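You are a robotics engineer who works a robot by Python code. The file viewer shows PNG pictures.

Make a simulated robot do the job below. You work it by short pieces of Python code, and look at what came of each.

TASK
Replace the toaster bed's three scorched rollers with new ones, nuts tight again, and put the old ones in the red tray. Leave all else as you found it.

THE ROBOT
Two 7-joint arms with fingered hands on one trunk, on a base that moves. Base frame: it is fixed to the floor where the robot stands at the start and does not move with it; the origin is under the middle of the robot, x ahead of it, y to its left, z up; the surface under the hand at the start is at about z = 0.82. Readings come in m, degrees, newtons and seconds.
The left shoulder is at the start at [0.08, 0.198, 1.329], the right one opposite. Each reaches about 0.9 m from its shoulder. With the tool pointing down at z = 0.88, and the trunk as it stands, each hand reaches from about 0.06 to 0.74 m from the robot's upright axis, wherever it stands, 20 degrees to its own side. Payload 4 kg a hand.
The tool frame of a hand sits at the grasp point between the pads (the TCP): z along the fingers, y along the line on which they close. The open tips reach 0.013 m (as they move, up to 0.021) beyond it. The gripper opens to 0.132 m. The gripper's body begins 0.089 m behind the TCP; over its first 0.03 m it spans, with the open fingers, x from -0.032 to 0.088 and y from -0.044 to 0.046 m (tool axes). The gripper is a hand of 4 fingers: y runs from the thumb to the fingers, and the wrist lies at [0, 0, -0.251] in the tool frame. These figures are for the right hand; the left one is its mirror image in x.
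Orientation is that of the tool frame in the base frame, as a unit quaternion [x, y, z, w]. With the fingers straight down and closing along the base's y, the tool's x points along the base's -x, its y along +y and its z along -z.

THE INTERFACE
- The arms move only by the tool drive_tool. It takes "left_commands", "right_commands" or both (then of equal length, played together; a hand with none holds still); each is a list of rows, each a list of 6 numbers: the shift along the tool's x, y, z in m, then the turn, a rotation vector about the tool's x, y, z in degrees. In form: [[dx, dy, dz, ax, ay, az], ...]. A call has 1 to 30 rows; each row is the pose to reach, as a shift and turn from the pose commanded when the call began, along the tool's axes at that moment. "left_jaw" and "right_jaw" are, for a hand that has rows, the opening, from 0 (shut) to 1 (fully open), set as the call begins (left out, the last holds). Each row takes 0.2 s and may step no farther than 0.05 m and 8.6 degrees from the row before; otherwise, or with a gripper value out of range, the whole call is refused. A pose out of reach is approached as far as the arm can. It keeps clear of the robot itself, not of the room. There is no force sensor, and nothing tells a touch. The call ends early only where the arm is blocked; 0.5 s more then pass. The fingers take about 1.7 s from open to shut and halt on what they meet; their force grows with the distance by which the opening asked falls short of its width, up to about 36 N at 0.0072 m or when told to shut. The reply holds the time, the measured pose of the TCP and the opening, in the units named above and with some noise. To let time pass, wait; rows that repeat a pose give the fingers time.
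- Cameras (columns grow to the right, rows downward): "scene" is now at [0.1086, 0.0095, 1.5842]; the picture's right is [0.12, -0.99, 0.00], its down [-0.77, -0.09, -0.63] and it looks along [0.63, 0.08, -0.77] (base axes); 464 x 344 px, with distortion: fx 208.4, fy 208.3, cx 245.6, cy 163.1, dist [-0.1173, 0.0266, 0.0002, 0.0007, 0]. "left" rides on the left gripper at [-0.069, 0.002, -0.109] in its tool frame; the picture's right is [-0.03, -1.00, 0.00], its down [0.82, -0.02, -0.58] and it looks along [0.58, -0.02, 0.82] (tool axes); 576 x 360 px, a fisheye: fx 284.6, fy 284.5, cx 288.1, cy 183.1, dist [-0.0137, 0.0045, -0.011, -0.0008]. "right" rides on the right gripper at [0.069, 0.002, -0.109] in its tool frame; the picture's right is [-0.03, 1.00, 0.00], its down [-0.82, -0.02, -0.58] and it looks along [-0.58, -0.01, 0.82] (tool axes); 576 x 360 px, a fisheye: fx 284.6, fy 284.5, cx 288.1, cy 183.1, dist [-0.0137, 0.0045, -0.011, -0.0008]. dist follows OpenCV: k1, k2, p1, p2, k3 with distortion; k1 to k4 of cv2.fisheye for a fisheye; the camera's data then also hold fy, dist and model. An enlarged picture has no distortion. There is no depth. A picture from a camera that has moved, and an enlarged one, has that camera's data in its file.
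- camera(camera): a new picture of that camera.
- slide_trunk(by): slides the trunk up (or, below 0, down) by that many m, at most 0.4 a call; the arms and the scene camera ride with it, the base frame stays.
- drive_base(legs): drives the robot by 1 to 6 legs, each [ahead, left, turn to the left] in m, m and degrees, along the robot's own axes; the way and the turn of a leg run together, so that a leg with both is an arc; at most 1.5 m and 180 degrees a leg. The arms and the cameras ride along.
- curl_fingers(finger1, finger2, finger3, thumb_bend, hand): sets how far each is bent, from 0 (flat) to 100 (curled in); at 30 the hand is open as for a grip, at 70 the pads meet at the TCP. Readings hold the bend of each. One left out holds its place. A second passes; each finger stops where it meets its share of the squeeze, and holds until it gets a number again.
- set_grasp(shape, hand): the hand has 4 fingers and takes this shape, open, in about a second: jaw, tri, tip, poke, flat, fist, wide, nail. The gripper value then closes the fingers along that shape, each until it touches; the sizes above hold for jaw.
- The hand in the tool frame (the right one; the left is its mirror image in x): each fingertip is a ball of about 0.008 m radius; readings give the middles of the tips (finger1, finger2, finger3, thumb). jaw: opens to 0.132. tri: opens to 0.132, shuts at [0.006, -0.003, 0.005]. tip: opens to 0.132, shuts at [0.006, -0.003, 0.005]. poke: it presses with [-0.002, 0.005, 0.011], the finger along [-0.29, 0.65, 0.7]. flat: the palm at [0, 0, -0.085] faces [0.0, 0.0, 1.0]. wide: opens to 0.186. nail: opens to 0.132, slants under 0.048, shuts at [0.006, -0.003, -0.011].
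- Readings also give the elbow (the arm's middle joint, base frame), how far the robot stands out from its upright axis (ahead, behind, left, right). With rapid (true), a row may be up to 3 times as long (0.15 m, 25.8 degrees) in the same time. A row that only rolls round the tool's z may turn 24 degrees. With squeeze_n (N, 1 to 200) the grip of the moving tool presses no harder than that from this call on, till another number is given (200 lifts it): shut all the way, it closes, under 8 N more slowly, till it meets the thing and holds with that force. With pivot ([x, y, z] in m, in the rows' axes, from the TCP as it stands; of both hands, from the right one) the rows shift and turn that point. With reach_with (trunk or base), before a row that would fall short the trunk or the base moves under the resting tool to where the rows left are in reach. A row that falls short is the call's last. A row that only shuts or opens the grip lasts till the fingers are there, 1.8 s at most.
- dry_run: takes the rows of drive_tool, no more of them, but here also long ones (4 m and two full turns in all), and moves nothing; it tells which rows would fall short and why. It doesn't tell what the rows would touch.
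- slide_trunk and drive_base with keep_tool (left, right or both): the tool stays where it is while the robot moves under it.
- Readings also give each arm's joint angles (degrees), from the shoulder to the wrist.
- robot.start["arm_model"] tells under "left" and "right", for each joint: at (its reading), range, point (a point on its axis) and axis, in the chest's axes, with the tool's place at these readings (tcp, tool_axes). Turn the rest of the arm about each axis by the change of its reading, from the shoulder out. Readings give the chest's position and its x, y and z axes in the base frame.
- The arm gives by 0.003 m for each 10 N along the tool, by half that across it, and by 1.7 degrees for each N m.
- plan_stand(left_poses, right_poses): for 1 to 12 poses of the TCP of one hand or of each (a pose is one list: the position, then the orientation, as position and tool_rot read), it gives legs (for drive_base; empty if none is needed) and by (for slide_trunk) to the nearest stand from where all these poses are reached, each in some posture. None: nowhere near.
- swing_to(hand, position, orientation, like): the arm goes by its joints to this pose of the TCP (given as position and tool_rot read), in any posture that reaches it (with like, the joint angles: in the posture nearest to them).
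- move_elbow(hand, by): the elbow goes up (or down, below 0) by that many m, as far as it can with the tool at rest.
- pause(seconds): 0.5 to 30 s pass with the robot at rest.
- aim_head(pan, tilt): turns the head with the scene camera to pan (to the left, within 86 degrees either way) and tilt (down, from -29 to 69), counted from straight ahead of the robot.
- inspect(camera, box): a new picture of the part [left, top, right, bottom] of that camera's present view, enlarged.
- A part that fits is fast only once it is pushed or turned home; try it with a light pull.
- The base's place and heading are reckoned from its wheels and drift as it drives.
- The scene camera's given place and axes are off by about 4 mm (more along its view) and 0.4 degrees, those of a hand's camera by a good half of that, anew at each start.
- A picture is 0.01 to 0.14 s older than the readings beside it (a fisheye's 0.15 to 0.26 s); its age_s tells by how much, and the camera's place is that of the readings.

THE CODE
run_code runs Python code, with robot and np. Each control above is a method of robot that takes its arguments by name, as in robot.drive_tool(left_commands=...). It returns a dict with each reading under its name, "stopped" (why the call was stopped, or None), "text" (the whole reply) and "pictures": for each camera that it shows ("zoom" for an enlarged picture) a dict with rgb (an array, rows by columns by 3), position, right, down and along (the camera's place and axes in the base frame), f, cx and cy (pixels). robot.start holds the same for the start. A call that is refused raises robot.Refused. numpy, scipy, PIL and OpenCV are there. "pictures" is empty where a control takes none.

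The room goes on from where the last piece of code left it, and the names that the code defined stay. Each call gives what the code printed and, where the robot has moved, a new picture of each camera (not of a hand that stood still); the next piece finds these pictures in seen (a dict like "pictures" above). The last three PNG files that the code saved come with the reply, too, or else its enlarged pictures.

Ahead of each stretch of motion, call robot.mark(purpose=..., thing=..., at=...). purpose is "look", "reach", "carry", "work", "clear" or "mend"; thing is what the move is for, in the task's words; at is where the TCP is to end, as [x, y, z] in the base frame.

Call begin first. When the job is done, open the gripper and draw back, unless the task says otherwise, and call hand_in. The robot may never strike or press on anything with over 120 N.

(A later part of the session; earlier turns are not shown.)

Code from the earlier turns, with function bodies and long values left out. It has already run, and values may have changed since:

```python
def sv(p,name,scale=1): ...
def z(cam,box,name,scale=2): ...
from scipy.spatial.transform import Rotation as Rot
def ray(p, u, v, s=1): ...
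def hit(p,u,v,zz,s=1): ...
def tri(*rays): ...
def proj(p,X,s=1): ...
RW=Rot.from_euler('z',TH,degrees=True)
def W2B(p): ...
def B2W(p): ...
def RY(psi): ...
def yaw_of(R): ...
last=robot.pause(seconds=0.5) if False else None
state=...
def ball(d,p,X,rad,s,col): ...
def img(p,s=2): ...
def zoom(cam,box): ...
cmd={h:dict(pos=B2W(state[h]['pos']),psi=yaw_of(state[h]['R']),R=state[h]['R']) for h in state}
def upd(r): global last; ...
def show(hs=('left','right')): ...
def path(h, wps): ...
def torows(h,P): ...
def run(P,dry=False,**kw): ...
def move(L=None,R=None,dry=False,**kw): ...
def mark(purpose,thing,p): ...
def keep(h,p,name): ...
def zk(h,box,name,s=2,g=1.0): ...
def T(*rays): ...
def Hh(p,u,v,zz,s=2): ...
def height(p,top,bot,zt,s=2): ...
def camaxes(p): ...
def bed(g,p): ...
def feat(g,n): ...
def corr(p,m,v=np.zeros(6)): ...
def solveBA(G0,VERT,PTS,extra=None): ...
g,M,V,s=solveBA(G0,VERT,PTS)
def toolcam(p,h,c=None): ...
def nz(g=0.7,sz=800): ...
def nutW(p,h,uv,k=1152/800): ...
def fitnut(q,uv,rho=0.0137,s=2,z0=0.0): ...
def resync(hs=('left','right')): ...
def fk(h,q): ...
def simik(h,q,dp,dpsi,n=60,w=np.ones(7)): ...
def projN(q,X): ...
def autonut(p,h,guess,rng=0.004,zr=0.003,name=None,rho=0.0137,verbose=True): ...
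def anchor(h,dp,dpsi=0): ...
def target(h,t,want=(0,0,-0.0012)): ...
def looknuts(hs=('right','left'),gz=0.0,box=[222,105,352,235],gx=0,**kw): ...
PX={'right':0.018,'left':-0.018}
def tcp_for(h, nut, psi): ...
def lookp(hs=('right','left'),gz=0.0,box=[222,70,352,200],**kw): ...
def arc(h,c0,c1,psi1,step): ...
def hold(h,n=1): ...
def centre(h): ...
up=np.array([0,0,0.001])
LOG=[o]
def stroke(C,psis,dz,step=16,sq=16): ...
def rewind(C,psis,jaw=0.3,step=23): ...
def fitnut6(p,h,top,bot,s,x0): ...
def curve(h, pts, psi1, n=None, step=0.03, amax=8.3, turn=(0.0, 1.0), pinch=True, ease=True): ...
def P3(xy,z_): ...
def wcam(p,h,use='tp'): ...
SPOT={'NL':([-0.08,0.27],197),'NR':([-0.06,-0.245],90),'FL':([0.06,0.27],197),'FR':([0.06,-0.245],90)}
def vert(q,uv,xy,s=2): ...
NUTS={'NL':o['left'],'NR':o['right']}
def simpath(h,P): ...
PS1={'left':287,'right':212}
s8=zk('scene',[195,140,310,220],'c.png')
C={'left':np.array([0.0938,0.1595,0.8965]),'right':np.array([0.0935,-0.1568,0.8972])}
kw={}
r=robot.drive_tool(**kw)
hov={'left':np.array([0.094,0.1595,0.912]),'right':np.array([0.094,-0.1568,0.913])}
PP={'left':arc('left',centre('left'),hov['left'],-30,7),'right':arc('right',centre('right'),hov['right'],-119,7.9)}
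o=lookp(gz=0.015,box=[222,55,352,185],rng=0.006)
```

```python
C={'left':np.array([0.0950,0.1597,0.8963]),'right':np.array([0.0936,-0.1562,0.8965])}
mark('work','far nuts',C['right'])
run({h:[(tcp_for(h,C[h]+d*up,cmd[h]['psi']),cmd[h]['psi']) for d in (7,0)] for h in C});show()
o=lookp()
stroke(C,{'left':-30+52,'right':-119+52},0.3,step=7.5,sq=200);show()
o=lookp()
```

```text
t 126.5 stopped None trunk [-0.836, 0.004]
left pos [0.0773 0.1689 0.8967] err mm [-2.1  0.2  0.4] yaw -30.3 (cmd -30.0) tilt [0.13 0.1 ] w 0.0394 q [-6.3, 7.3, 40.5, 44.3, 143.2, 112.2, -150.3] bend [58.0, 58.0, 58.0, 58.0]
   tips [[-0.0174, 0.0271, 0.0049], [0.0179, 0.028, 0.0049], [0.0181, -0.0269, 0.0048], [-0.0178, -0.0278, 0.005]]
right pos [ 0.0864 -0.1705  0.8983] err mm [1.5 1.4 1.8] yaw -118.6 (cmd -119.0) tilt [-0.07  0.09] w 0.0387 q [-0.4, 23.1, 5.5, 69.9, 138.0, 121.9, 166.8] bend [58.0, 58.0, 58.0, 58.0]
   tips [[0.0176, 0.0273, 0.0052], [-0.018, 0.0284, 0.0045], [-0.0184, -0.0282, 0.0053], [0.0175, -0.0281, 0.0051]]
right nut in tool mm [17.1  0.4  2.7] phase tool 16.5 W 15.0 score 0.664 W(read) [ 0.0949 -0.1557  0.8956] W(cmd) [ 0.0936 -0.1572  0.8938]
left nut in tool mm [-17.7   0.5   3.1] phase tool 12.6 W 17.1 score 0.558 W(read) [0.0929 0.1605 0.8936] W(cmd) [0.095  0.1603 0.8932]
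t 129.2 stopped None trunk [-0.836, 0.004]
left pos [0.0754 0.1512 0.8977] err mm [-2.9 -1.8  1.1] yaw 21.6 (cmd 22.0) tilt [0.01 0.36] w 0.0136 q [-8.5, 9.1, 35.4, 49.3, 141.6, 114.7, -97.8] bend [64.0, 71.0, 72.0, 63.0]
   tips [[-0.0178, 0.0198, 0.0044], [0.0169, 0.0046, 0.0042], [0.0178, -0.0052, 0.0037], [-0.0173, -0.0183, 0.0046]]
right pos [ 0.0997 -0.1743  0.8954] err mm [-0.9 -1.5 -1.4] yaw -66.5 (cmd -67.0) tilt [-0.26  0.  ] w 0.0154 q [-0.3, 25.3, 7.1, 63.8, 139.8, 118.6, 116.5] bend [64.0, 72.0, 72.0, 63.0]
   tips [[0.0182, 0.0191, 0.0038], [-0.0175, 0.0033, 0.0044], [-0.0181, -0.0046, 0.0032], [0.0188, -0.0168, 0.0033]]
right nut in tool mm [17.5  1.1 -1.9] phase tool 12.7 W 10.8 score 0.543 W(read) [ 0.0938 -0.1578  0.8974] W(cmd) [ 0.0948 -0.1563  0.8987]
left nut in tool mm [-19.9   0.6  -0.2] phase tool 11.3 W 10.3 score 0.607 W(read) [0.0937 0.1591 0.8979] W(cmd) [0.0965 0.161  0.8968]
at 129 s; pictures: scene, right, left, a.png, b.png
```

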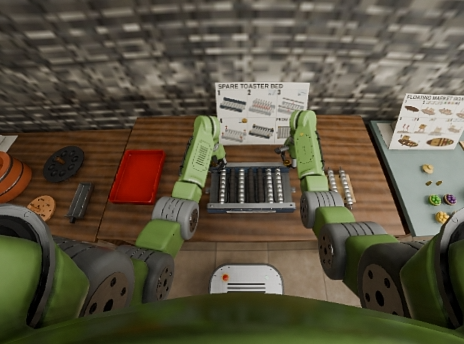

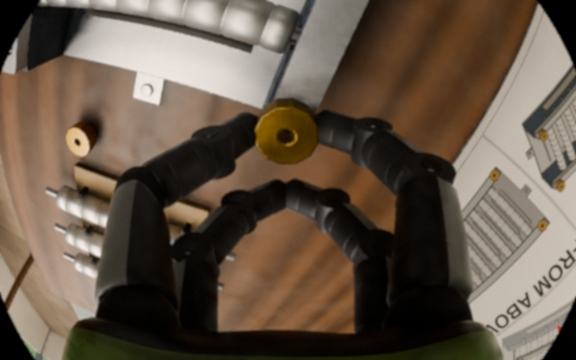

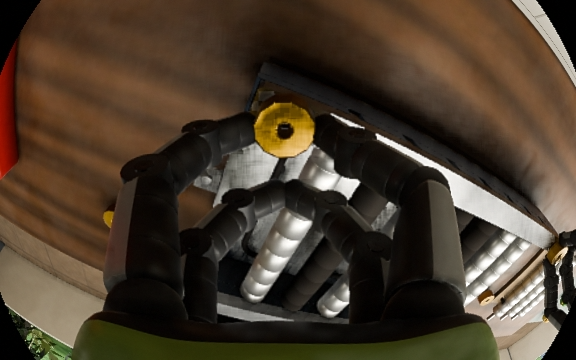

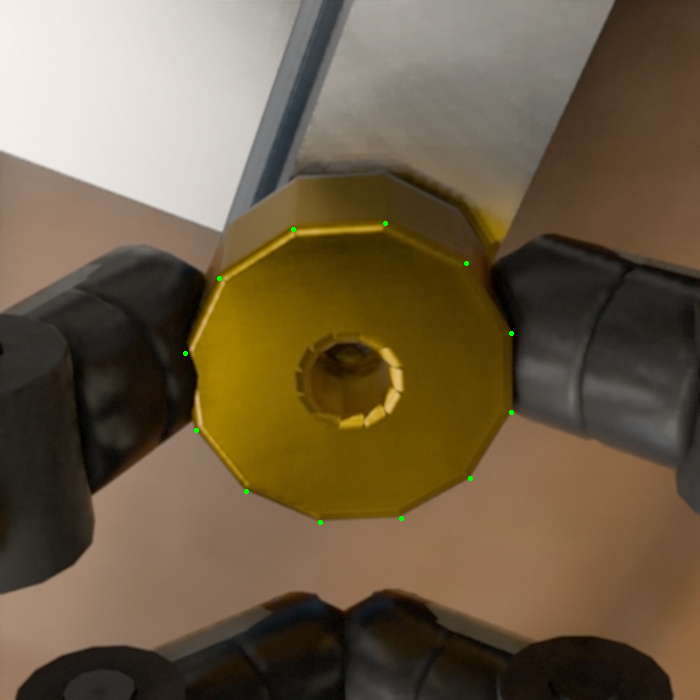

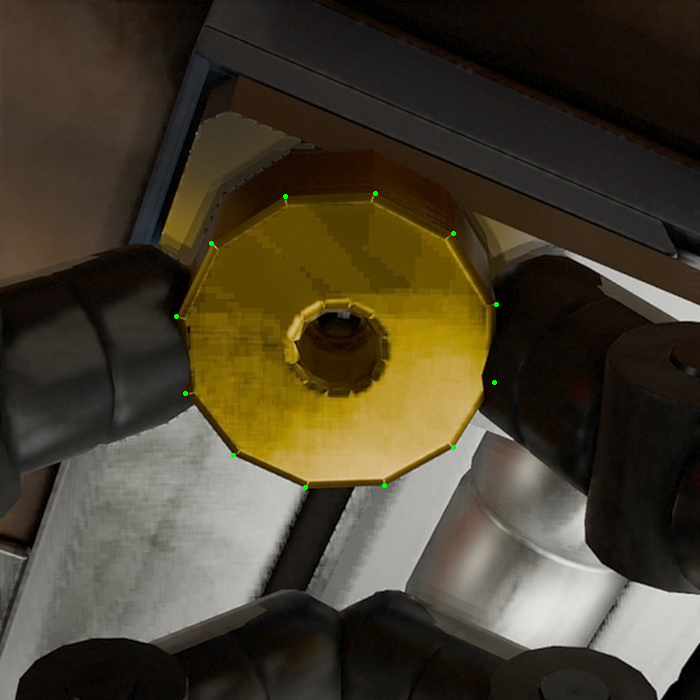

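```python
def arcz(h,c1,psi1,step,zprof=None):
    c0=centre(h);a0=cmd[h]['psi'];n=int(np.ceil(abs(psi1-a0)/step));out=[]
    for i in range(1,n+1):
        u=i/n;a=a0+(psi1-a0)*u;c=c0+(np.array(c1)-c0)*u
        if zprof: c[2]=zprof(u,c0[2],c1[2],n)
        out.append((tcp_for(h,c,a),a))
    return out
def rewind(C,psis,jaw=0.3,step=17,lift=0.010):
    def zp(u,z0,z1,n):
        top=max(z0,z1+lift);i=round(u*n)
        return z0+(top-z0)*min(1,(i+1)/3) if i<n-1 else (top+z1)/2+0.001 if i==n-1 else z1+0.002
    P={}
    for h in C:
        P[h]=hold(h)+arcz(h,C[h],psis[h],step,zp);P[h].append((tcp_for(h,C[h],psis[h]),psis[h]))
    run(P,rapid=True,**{h+'_jaw':jaw for h in C})
def stroke(C,psis,dz,step=12,sq=200,close=True):
    P={h:(hold(h) if close else [])+arcz(h,C[h]+dz*up,psis[h],step,lambda u,z0,z1,n:z0+(z1-z0)*(u**0.6 if dz>0 else u)) for h in C}
    run(P,rapid=True,**(dict(squeeze_n=sq,**{h+'_jaw':0 for h in C}) if close else {}))
C={'left':np.array([0.0955,0.1602,0.8968]),'right':np.array([0.0940,-0.1563,0.8972])}
mark('work','far nuts',C['right'])
stroke(C,PS1,2.0,step=11,close=False);show()
o=lookp()
C={'left':np.array([0.0955,0.1600,0.8975]),'right':np.array([0.0940,-0.1563,0.8977])}
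PS0={'left':-42,'right':-118}
rewind(C,PS0);show()
o=lookp()
```

```text
t 134.9 stopped None trunk [-0.836, 0.004]
left pos [0.0867 0.1783 0.8979] err mm [-3.6  0.9 -0.9] yaw -73.0 (cmd 287.0) tilt [0.25 0.65] w 0.0139 q [-5.4, 20.0, 12.3, 66.2, 137.7, 121.4, 161.0] bend [64.0, 72.0, 72.0, 63.0]
   tips [[-0.0178, 0.0198, 0.0044], [0.0169, 0.0046, 0.0042], [0.0176, -0.0043, 0.0033], [-0.0175, -0.017, 0.0034]]
right pos [ 0.0772 -0.1659  0.8975] err mm [-1.5 -0.1 -1.7] yaw -148.0 (cmd 212.0) tilt [-0.15  0.06] w 0.015 q [-1.1, 10.0, 33.1, 51.9, 141.0, 116.8, -160.4] bend [64.0, 72.0, 72.0, 63.0]
   tips [[0.0182, 0.0191, 0.0038], [-0.0175, 0.0033, 0.0044], [-0.0181, -0.0046, 0.0032], [0.0181, -0.0173, 0.004]]
right nut in tool mm [17.8  1.2 -1.6] phase tool 13.0 W 19.0 score 0.606 W(read) [ 0.093  -0.1575  0.8991] W(cmd) [ 0.0945 -0.1574  0.9008]
left nut in tool mm [-18.2   0.7   0.4] phase tool 14.9 W 2.2 score 0.551 W(read) [0.0926 0.1612 0.8973] W(cmd) [0.0962 0.1602 0.8984]
t 140.5 stopped None trunk [-0.836, 0.004]
left pos [0.0804 0.1719 0.8974] err mm [-1.7 -0.2 -0.1] yaw -42.3 (cmd -42.0) tilt [0.26 0.52] w 0.0401 q [-6.1, 7.0, 42.8, 42.0, 143.2, 111.4, -162.2] bend [58.0, 58.0, 58.0, 58.0]
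   tips [[-0.0181, 0.0276, 0.0048], [0.0181, 0.0271, 0.0045], [0.0179, -0.028, 0.0048], [-0.0175, -0.028, 0.0046]]
right pos [ 0.0851 -0.1714  0.8973] err mm [-0.4  0.8 -0.4] yaw -118.1 (cmd -118.0) tilt [-0.23  0.11] w 0.0407 q [-0.2, 22.7, 6.5, 69.0, 138.3, 121.8, 166.0] bend [58.0, 58.0, 58.0, 57.0]
   tips [[0.0177, 0.0284, 0.0053], [-0.0178, 0.0268, 0.0051], [-0.0184, -0.0268, 0.0052], [0.0176, -0.0278, 0.0047]]
right nut in tool mm [17.5  0.1 -0.5] phase tool 12.6 W 19.3 score 0.635 W(read) [ 0.0935 -0.1561  0.8978] W(cmd) [ 0.0938 -0.1568  0.8982]
left nut in tool mm [-18.    0.    0.9] phase tool 14.6 W 3.2 score 0.577 W(read) [0.0938 0.1598 0.8965] W(cmd) [0.0955 0.16   0.8966]
at 141 s; pictures: scene, right, left, a.png, b.png
```

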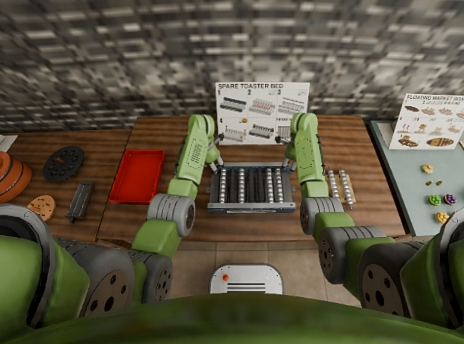

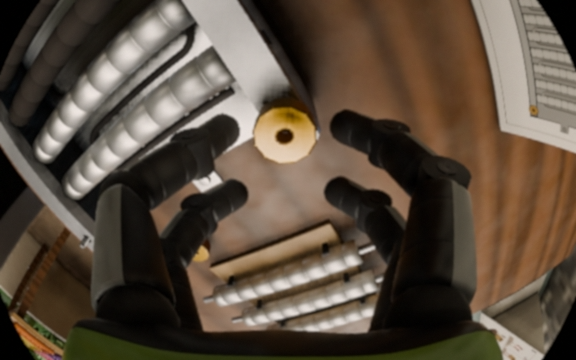

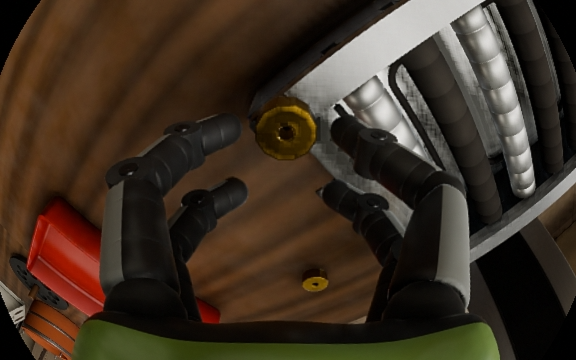

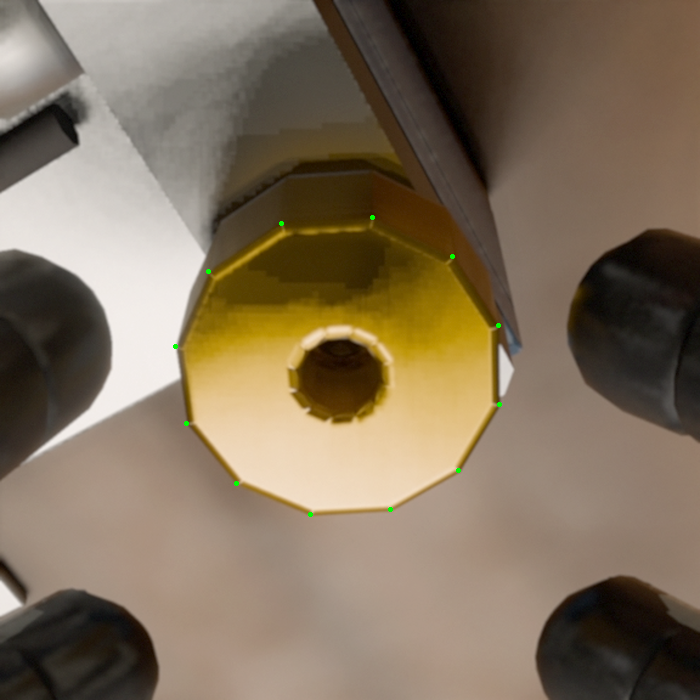

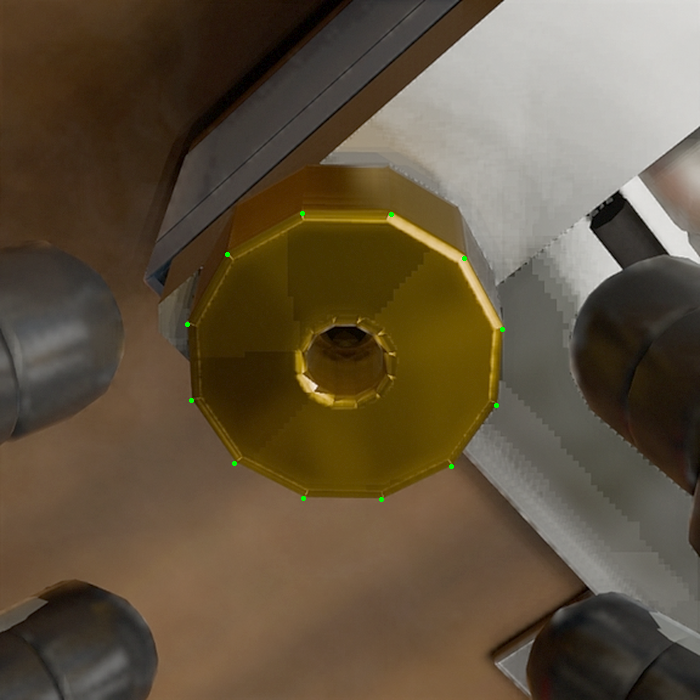

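```python
def check(o,tol=0.003):
    for h in o:
        t=o[h]['t']
        if abs(t[0]-PX[h])>tol or abs(t[1])>tol or abs(t[2])>0.005: raise RuntimeError('nut off in '+h)
def brief():
    print('t',last['time_s'],{h:(np.round((B2W(state[h]['pos'])-cmd[h]['pos'])*1000,1).tolist(),round(float(B2W(state[h]['pos'])[2]),4)) for h in cmd})
PS1={'left':287,'right':211}
C={'left':np.array([0.0955,0.1600,0.8975]),'right':np.array([0.0940,-0.1565,0.8977])}
for k_ in range(2):
    mark('work','far nuts',C['right']+2*up)
    stroke(C,PS1,1.8,step=13);brief();o=lookp();check(o)
    C={h:C[h]+0.5*up for h in C}
    rewind(C,PS0);brief();o=lookp();check(o)
```

```text
t 147.0 {'left': ([-3.6, 3.1, 0.8], 0.9001), 'right': ([-1.1, 1.9, -0.5], 0.899)}
right nut in tool mm [17.8  1.4 -0.4] phase tool 20.0 W 11.4 score 0.587 W(read) [ 0.0934 -0.1558  0.8993] W(cmd) [ 0.0945 -0.1578  0.8999]
left nut in tool mm [-20.9   0.1   0.6] phase tool 1.5 W 15.6 score 0.514 W(read) [0.0929 0.1603 0.8993] W(cmd) [0.0964 0.1573 0.8987]
t 152.7 {'left': ([-2.9, 0.4, 0.6], 0.8986), 'right': ([-0.5, 0.4, 0.4], 0.8986)}
right nut in tool mm [17.7  1.   0.6] phase tool 21.8 W 10.1 score 0.633 W(read) [ 0.0942 -0.1569  0.898 ] W(cmd) [ 0.0947 -0.1573  0.8976]
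left nut in tool mm [-18.3   0.9   2.4] phase tool 2.0 W 15.5 score 0.567 W(read) [0.0933 0.1608 0.8962] W(cmd) [0.0963 0.1605 0.8956]
t 159.2 {'left': ([-0.8, 0.4, -1.2], 0.8986), 'right': ([0.3, -0.2, -0.7], 0.8993)}
right nut in tool mm [17.6  0.3 -0.9] phase tool 12.3 W 18.7 score 0.589 W(read) [ 0.0941 -0.1572  0.9001] W(cmd) [ 0.0938 -0.157   0.9009]
left nut in tool mm [-17.4   0.2  -0. ] phase tool 21.9 W 25.0 score 0.531 W(read) [0.0947 0.161  0.8986] W(cmd) [0.0955 0.1606 0.8998]
t 165.1 {'left': ([-2.7, -1.5, 0.2], 0.8987), 'right': ([-0.4, 1.7, 0.1], 0.8988)}
right nut in tool mm [16.4  1.2 -2. ] phase tool 13.1 W 19.0 score 0.642 W(read) [ 0.094  -0.1568  0.9008] W(cmd) [ 0.0943 -0.1584  0.9007]
left nut in tool mm [-18.    1.3   0. ] phase tool 21.4 W 26.0 score 0.562 W(read) [0.0936 0.1594 0.8987] W(cmd) [0.0964 0.161  0.8985]
at 165 s; pictures: scene, a.png, b.png
```

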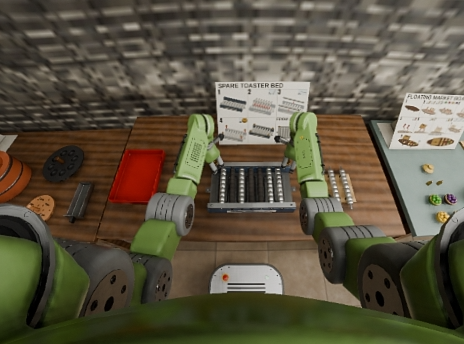

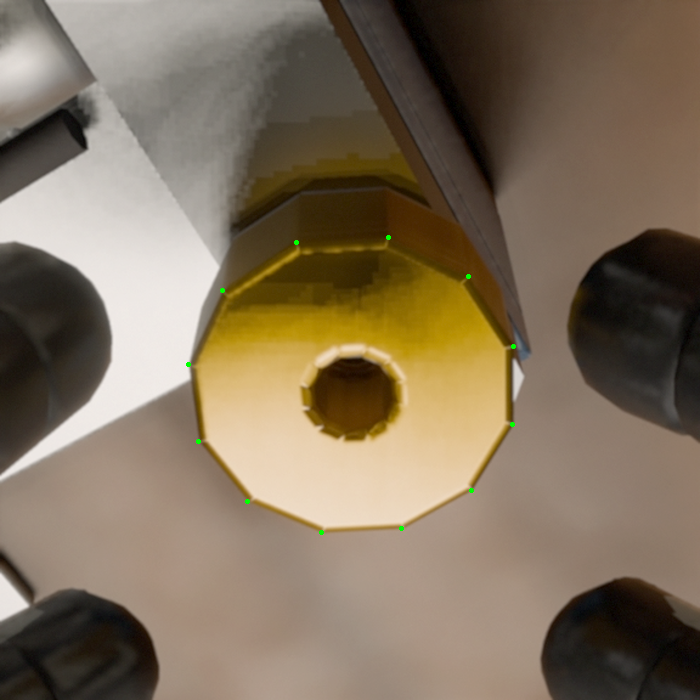

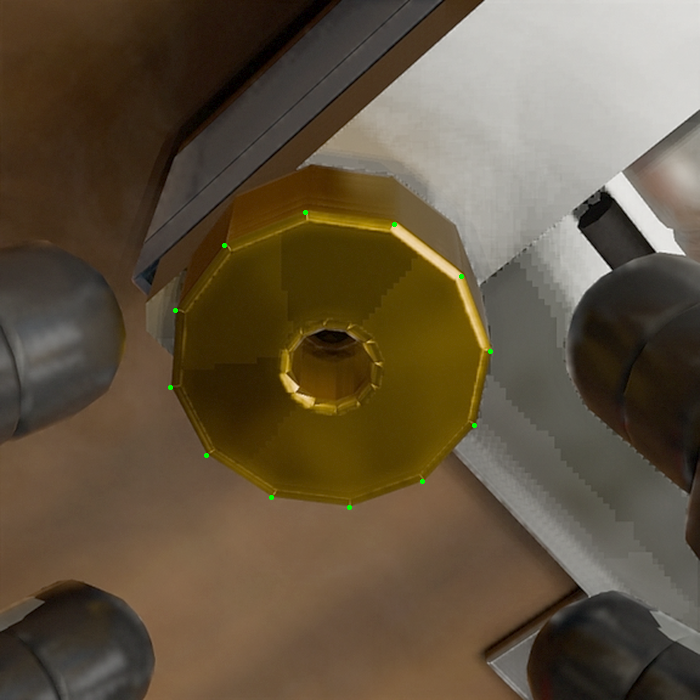

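```python
C={'left':np.array([0.0958,0.1603,0.8985]),'right':np.array([0.0940,-0.1570,0.8987])}
mark('work','far nuts',C['right']+5*up)
def stroke(C,psis,dz,step=12,sq=200,close=True):
    dzs=dz if isinstance(dz,dict) else {h:dz for h in C}
    P={h:(hold(h) if close else [])+arcz(h,C[h]+dzs[h]*up,psis[h],step,lambda u,z0,z1,n:z0+(z1-z0)*u) for h in C}
    run(P,rapid=True,**(dict(squeeze_n=sq,**{h+'_jaw':0 for h in C}) if close else {}))
stroke(C,PS1,{'left':1.5,'right':5},step=13);brief();o=lookp()
```

```text
t 172.4 {'left': ([-2.6, -0.3, -1.8], 0.8982), 'right': ([0.1, 1.3, -0.4], 0.9033)}
right nut in tool mm [13.6  1.2 -2. ] phase tool 27.7 W 3.3 score 0.650 W(read) [ 0.0909 -0.1591  0.9053] W(cmd) [ 0.0909 -0.1603  0.9057]
left nut in tool mm [-17.9   0.6  -0.9] phase tool 11.6 W 5.1 score 0.559 W(read) [0.0937 0.1602 0.8989] W(cmd) [0.0963 0.1606 0.9009]
at 172 s; pictures: scene, right, left, a.png, b.png
```

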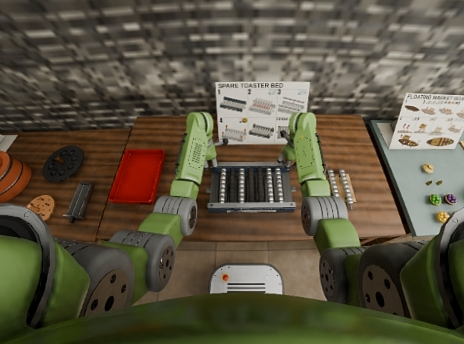

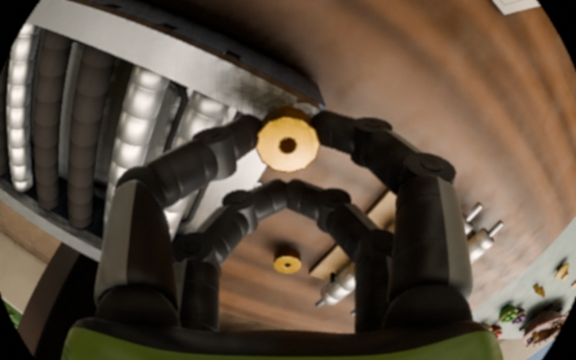

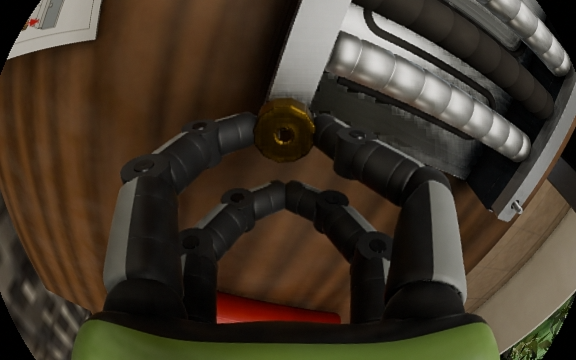

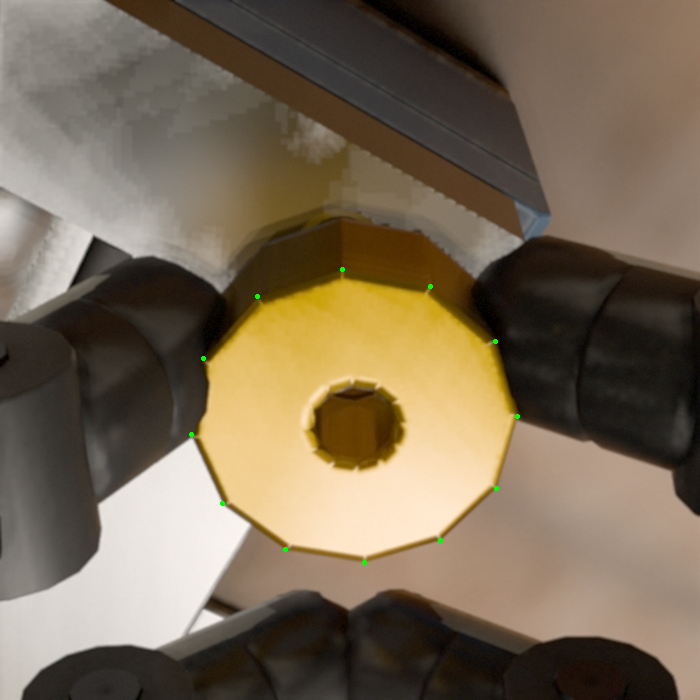

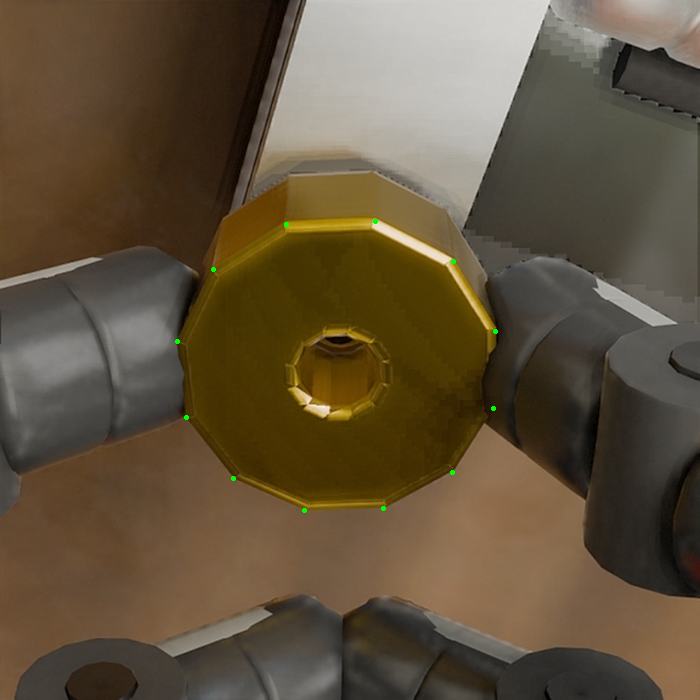

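```python
def rewindP(h,c,psi,step=17,lift=0.010):
    def zp(u,z0,z1,n):
        top=max(z0,z1+lift);i=round(u*n)
        return z0+(top-z0)*min(1,(i+1)/3) if i<n-1 else (top+z1)/2+0.001 if i==n-1 else z1+0.002
    return hold(h)+arcz(h,c,psi,step,zp)+[(tcp_for(h,c,psi),psi)]
C['left']=np.array([0.0960,0.1604,0.8985])
c=centre('right')
PR=[(cmd['right']['pos']+d*up,cmd['right']['psi']) for d in (2,6,12,19)]
sv_=dict(cmd['right']);cmd['right']=dict(pos=PR[-1][0],psi=PR[-1][1],R=RY(PR[-1][1]))
PR+=curve('right',[c+27*up,P3(SPOT['FR'][0],0.932),P3(SPOT['FR'][0],0.89),P3(SPOT['FR'][0],0.846)],90,n=18,turn=(0,0.62));cmd['right']=sv_
print(np.round(simpath('right',PR)[-1]))
mark('carry','far right nut',tcp_for('right',P3(SPOT['FR'][0],0.834),90))
run({'left':rewindP('left',C['left'],-42),'right':PR},rapid=True,left_jaw=0.3,squeeze_n=16);show()
o=lookp(rng=0.006)
```

```text
[  6.  15.  16.  59. 145. 110. -42.]
t 177.6 stopped None trunk [-0.833, 0.007]
left pos [0.0801 0.1712 0.899 ] err mm [-2.5 -1.2  0.5] yaw -42.4 (cmd -42.0) tilt [0.39 0.13] w 0.0393 q [-6.0, 6.2, 45.1, 40.3, 143.7, 111.1, -162.0] bend [58.0, 58.0, 58.0, 58.0]
   tips [[-0.0184, 0.0281, 0.0046], [0.0174, 0.0271, 0.0049], [0.0176, -0.0279, 0.0053], [-0.0175, -0.0277, 0.0047]]
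right pos [ 0.0596 -0.2258  0.8465] err mm [-0.4  1.2  0.5] yaw 90.2 (cmd 90.0) tilt [0.07 0.09] w 0.014 q [6.4, 13.8, 17.0, 59.5, 144.7, 109.5, -42.3] bend [64.0, 71.0, 71.0, 64.0]
   tips [[0.0175, 0.0199, 0.0036], [-0.0188, 0.0056, 0.0039], [-0.0185, -0.0043, 0.0039], [0.0189, -0.0169, 0.0053]]
right nut in tool mm [13.6 -0.   0. ] phase tool 29.8 W 0.5 score 0.483 W(read) [ 0.0597 -0.2394  0.8465] W(cmd) [ 0.06   -0.2406  0.846 ]
left nut in tool mm [-17.2   1.   -0.5] phase tool 11.4 W 6.2 score 0.582 W(read) [0.0935 0.1604 0.8995] W(cmd) [0.0961 0.1617 0.899 ]
at 178 s; pictures: scene, right, left, a.png, b.png
```

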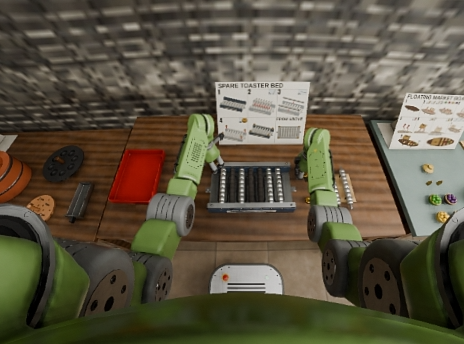

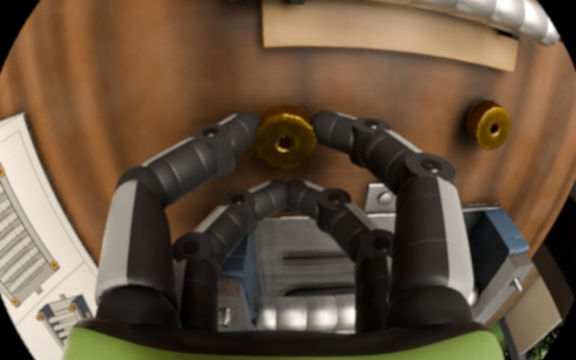

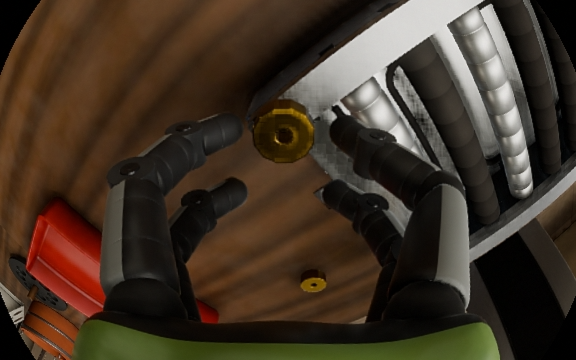

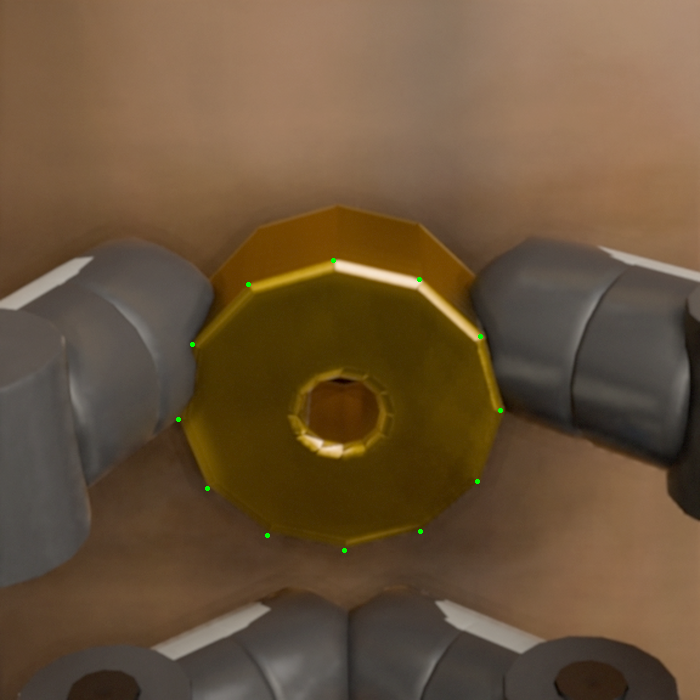

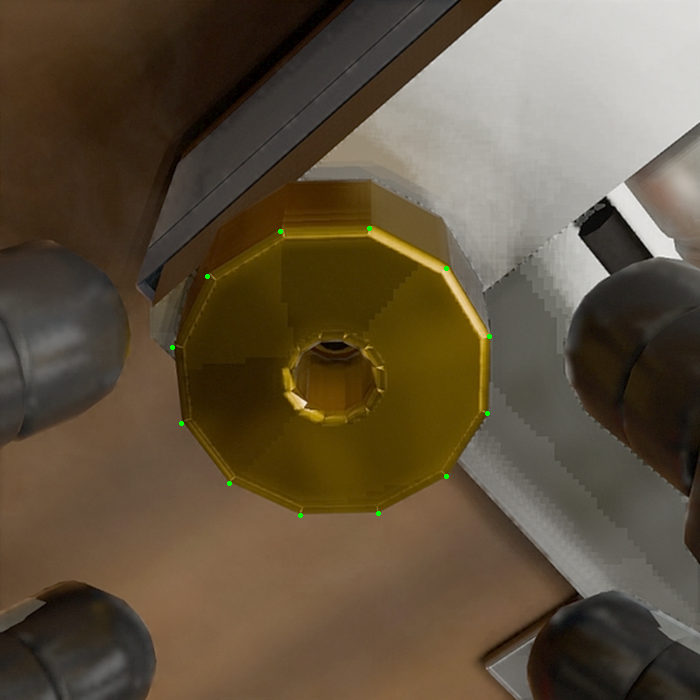

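```python
C['left']=np.array([0.0960,0.1608,0.8983])
pr=cmd['right']['pos'].copy();pr[2]=0.8338
mark('work','far left nut',C['left']+5*up)
PL=hold('left')+arcz('left',C['left']+4.5*up,287,13)
run({'left':PL,'right':hold('right')+path('right',[(pr,None,0.003)])},rapid=True,left_jaw=0,squeeze_n=25);show()
o=lookp(rng=0.006)
```

```text
t 184.1 stopped None trunk [-0.833, 0.007]
left pos [0.0889 0.1772 0.9033] err mm [-1.9 -0.8  0.5] yaw -73.3 (cmd 287.0) tilt [0.13 0.45] w 0.0145 q [-5.3, 20.1, 13.5, 65.1, 137.3, 122.2, 160.0] bend [64.0, 72.0, 72.0, 63.0]
   tips [[-0.0174, 0.0192, 0.0051], [0.0181, 0.0051, 0.0042], [0.0189, -0.005, 0.0037], [-0.0187, -0.0168, 0.0038]]
right pos [ 0.0603 -0.2254  0.835 ] err mm [0.3 1.6 1.2] yaw 90.2 (cmd 90.0) tilt [0.07 0.09] w 0.014 q [6.4, 15.0, 15.1, 57.8, 146.3, 106.3, -40.7] bend [64.0, 72.0, 72.0, 64.0]
   tips [[0.0185, 0.0178, 0.004], [-0.0188, 0.0056, 0.0039], [-0.0185, -0.0043, 0.0039], [0.0184, -0.0165, 0.0041]]
right nut in tool mm [13.1  0.5 -0.9] phase tool 0.1 W 0.2 score 0.505 W(read) [ 0.0599 -0.2386  0.8359] W(cmd) [ 0.0595 -0.2401  0.8347]
left nut in tool mm [-18.6   0.6  -0.3] phase tool 20.1 W 26.6 score 0.597 W(read) [0.0948 0.1596 0.9035] W(cmd) [0.0968 0.1604 0.9031]
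at 184 s; pictures: scene, right, left, a.png, b.png
```

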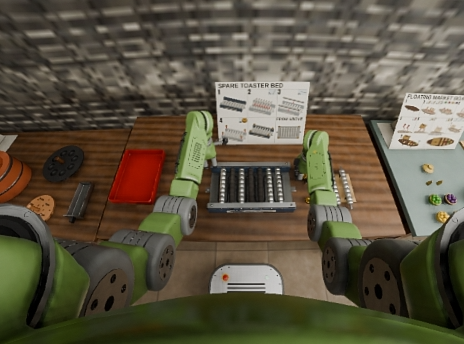

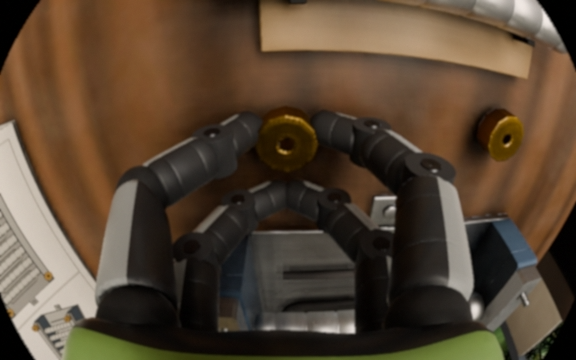

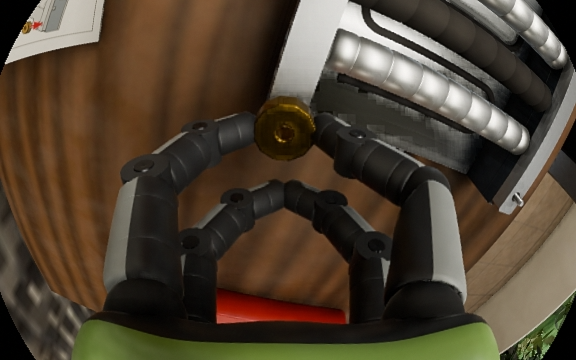

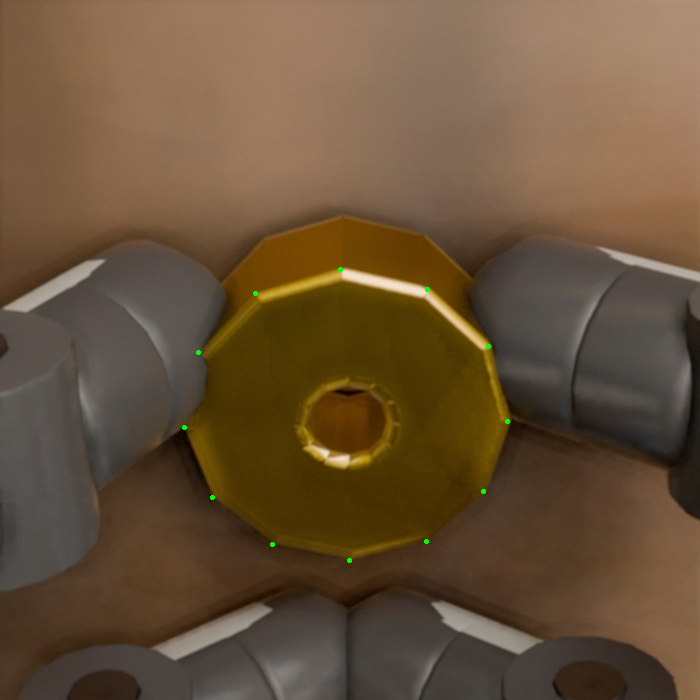

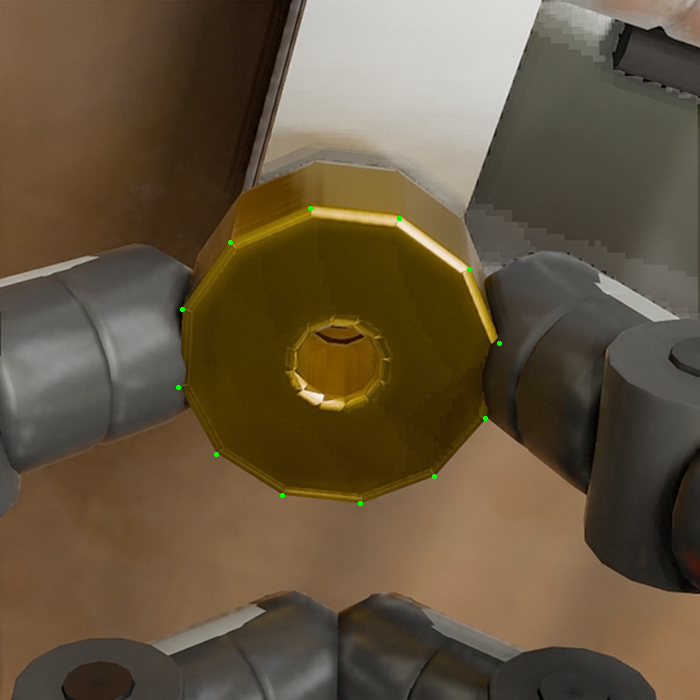

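```python
def chain(h,*segs):
    # segs: functions giving path pieces, evaluated one after the other
    sv_=dict(cmd[h]);P=[]
    for f in segs:
        P+=f();cmd[h]=dict(pos=P[-1][0],psi=P[-1][1],R=RY(P[-1][1]))
    cmd[h]=sv_;return P
def lift(h,ds): return [(cmd[h]['pos']+d*up,cmd[h]['psi']) for d in ds]
anchor('left',[-0.002,0,0],-0.3)
mark('clear','far right nut',cmd['right']['pos'])
run({'right':hold('right'),'left':lift('left',(2,6,12,19))},right_jaw=0.3,squeeze_n=18);brief()
o=lookp(rng=0.006);NUTS['FR']=o['right'];check({'left':o['left']})
q=corr(s8,M['S'])
for u,v in [(236,275),(307,275),(379,275),(451,275),(522,275),(594,275),(665,275),(221,515),(299,515),(377,515),(455,515),(532,515),(611,515),(688,515)]: print(Hh(q,u,v,0.864),end=' ')
```

```text
t 185.4 {'left': ([-0.4, -0.2, 0.7], 0.9225), 'right': ([0.7, 1.6, 1.7], 0.8355)}
right nut in tool mm [13.7  0.8 -1.2] phase tool 29.7 W 0.5 score 0.518 W(read) [ 0.06   -0.2391  0.8367] W(cmd) [ 0.0592 -0.2407  0.835 ]
left nut in tool mm [-18.6   0.5   0.1] phase tool 19.7 W 26.7 score 0.592 W(read) [0.0941 0.1601 0.9223] W(cmd) [0.0946 0.1604 0.9217]
[0.0701 0.121  0.864 ] [0.0699 0.0814 0.864 ] [0.0698 0.0413 0.864 ] [0.0696 0.0011 0.864 ] [ 0.0695 -0.0384  0.864 ] [ 0.0693 -0.0785  0.864 ] [ 0.0692 -0.1181  0.864 ] [-0.0709  0.1214  0.864 ] [-0.0711  0.0814  0.864 ] [-0.0712  0.0414  0.864 ] [-0.0714  0.0014  0.864 ] [-0.0715 -0.0381  0.864 ] [-0.0716 -0.0786  0.864 ] [-0.0718 -0.118   0.864 ]
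at 185 s; pictures: scene, right, left, a.png, b.png
```

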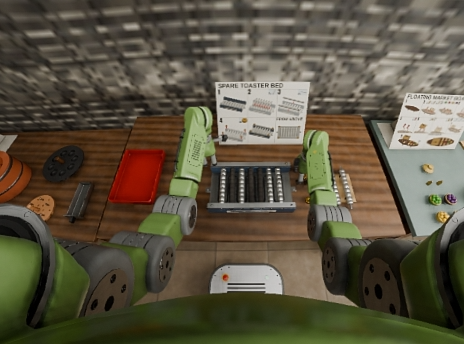

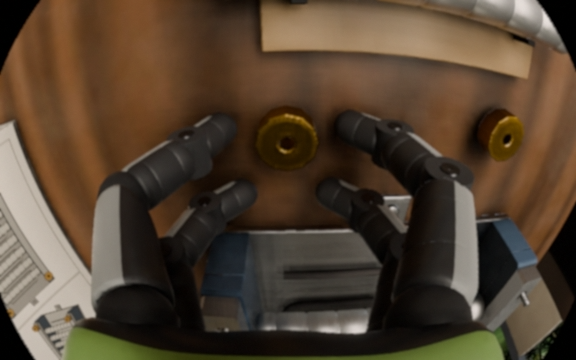

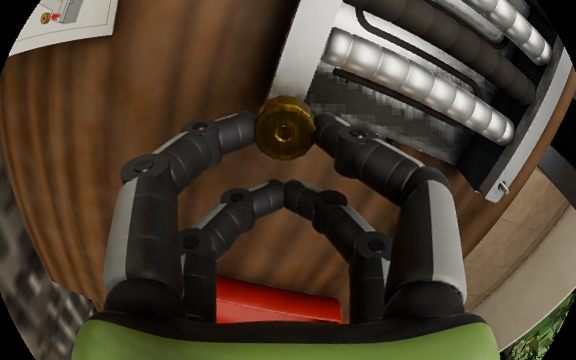

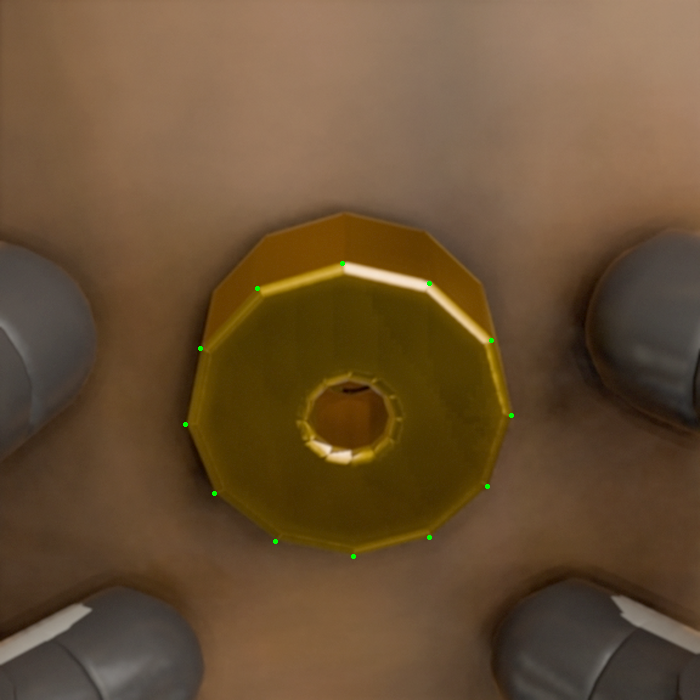

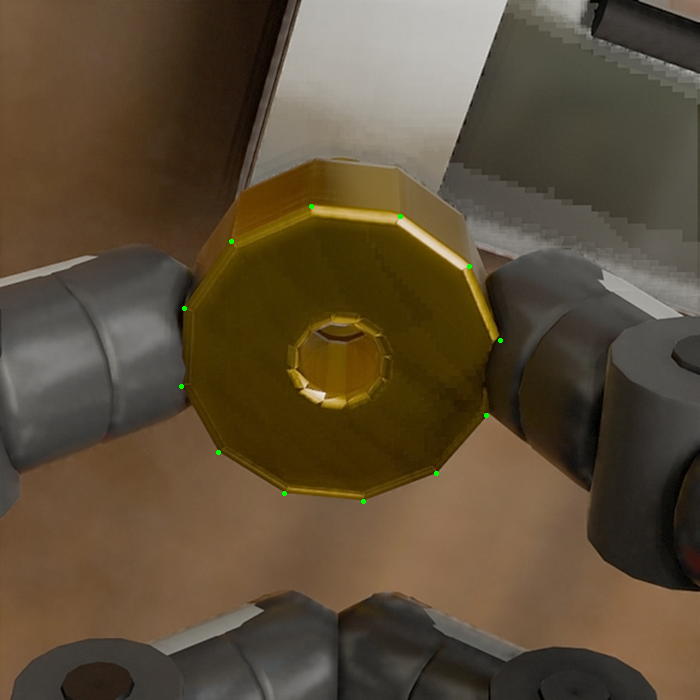

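```python
SPOT['FL']=([0.06,0.27],160)
PL=curve('left',[centre('left')+6*up,P3(SPOT['FL'][0],0.93),P3(SPOT['FL'][0],0.89),P3(SPOT['FL'][0],0.843)],160,n=19,turn=(0,0.85))
pl=PL[-1][0].copy()
PL+=[(P3(pl,z_),160) for z_ in (0.839,0.836,0.8338)]
c=cmd['right']['pos']
PR=curve('right',[c+50*up,P3(c,0.93),[-0.096,-0.1185,0.935],[-0.096,-0.1185,0.91]],90,n=20,pinch=False)
print(np.round(simpath('right',PR)[-1]),np.round(simpath('left',PL)[-1]))
mark('carry','far left nut',PL[-1][0])
run({'left':PL,'right':PR});show()
o=lookp(hs=('left',))
```

```text
[-10. -22.  35.  94. 129. 136. -41.] [  5.  17.  18.  52. 147. 104.  32.]
t 190.1 stopped None trunk [-0.833, 0.007]
left pos [0.0747 0.265  0.8334] err mm [-2.3  1.2 -0.4] yaw 160.1 (cmd 160.0) tilt [0.46 0.09] w 0.0142 q [5.3, 16.6, 16.9, 52.9, 147.3, 103.9, 32.6] bend [63.0, 71.0, 72.0, 63.0]
   tips [[-0.0174, 0.0192, 0.0051], [0.0181, 0.0051, 0.0042], [0.0189, -0.005, 0.0037], [-0.0193, -0.018, 0.0045]]
right pos [-0.0962 -0.1179  0.9086] err mm [-0.2  0.6 -1.4] yaw 90.2 (cmd 90.0) tilt [0.07 0.09] w 0.0384 q [-10.3, -22.6, 34.3, 94.5, 129.9, 134.6, -40.4] bend [58.0, 58.0, 58.0, 58.0]
   tips [[0.0178, 0.0279, 0.0064], [-0.0175, 0.027, 0.0048], [-0.0178, -0.027, 0.0048], [0.0197, -0.0274, 0.0063]]
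left nut in tool mm [-18.9   0.5  -0.4] phase tool 19.2 W 20.9 score 0.580 W(read) [0.0567 0.271  0.8337] W(cmd) [0.059  0.2699 0.8342]
at 190 s; pictures: scene, right, left, b.png
```

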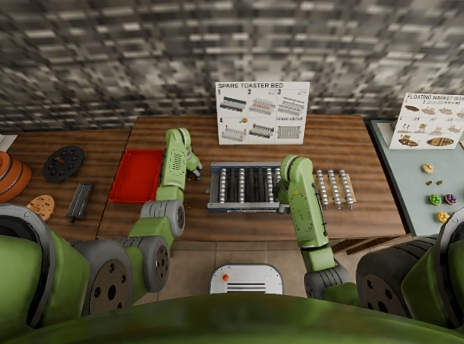

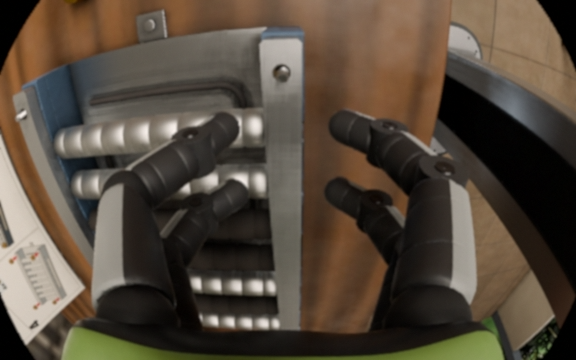

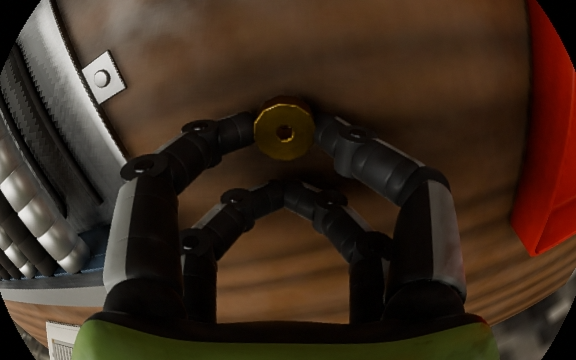

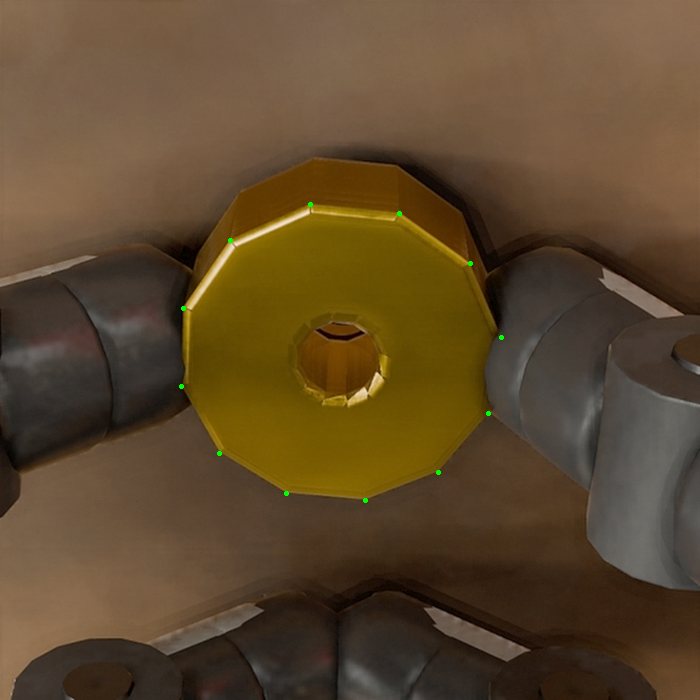

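```python
def anchor_tilt(h,tx,ty):
    E=RW*Rot.from_rotvec([ty,-tx,0],degrees=True)*RW.inv();cmd[h]['R']=E*RY(cmd[h]['psi'])
mark('clear','far left nut',cmd['left']['pos'])
run({'left':hold('left')},left_jaw=0.3);o=lookp(hs=('left',));NUTS['FL']=o['left']
anchor('left',[-0.001,0.0005,0]);anchor_tilt('left',0.3,0.25)
c=cmd['left']['pos']
PL=curve('left',[c+50*up,P3(c,0.93),[-0.096,0.1215,0.935],[-0.096,0.1215,0.91]],90,n=16,pinch=False,turn=(0.25,0.9))
mark('reach','near bar',[-0.096,0.1215,0.881])
run({'left':PL});show()
BOX=[215,30,360,175]
ba={h:zk(h,BOX,n,s=1.5) for h,n in (('right','a.png'),('left','b.png'))}
```

```text
left nut in tool mm [-18.7   0.3  -0.6] phase tool 19.2 W 20.9 score 0.619 W(read) [0.0565 0.2711 0.8339] W(cmd) [0.0592 0.27   0.8344]
t 195.1 stopped None trunk [-0.833, 0.007]
left pos [-0.095   0.1214  0.9111] err mm [ 1.  -0.1  1.1] yaw 89.8 (cmd 90.0) tilt [-0.16 -0.02] w 0.039 q [-18.3, -27.5, 48.0, 81.9, 134.2, 128.3, -27.3] bend [58.0, 58.0, 58.0, 58.0]
   tips [[-0.0178, 0.0288, 0.0048], [0.0178, 0.0273, 0.005], [0.0183, -0.0271, 0.0056], [-0.0184, -0.0277, 0.0051]]
right pos [-0.0961 -0.1182  0.9085] err mm [-0.1  0.3 -1.5] yaw 90.2 (cmd 90.0) tilt [-0.09  0.07] w 0.0384 q [-10.2, -20.9, 31.4, 95.8, 129.7, 134.9, -40.7] bend [58.0, 58.0, 58.0, 58.0]
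   tips [[0.0178, 0.0279, 0.0064], [-0.0175, 0.027, 0.0048], [-0.0178, -0.027, 0.0048], [0.0197, -0.0274, 0.0063]]
at 195 s; pictures: scene, left, a.png, b.png
```

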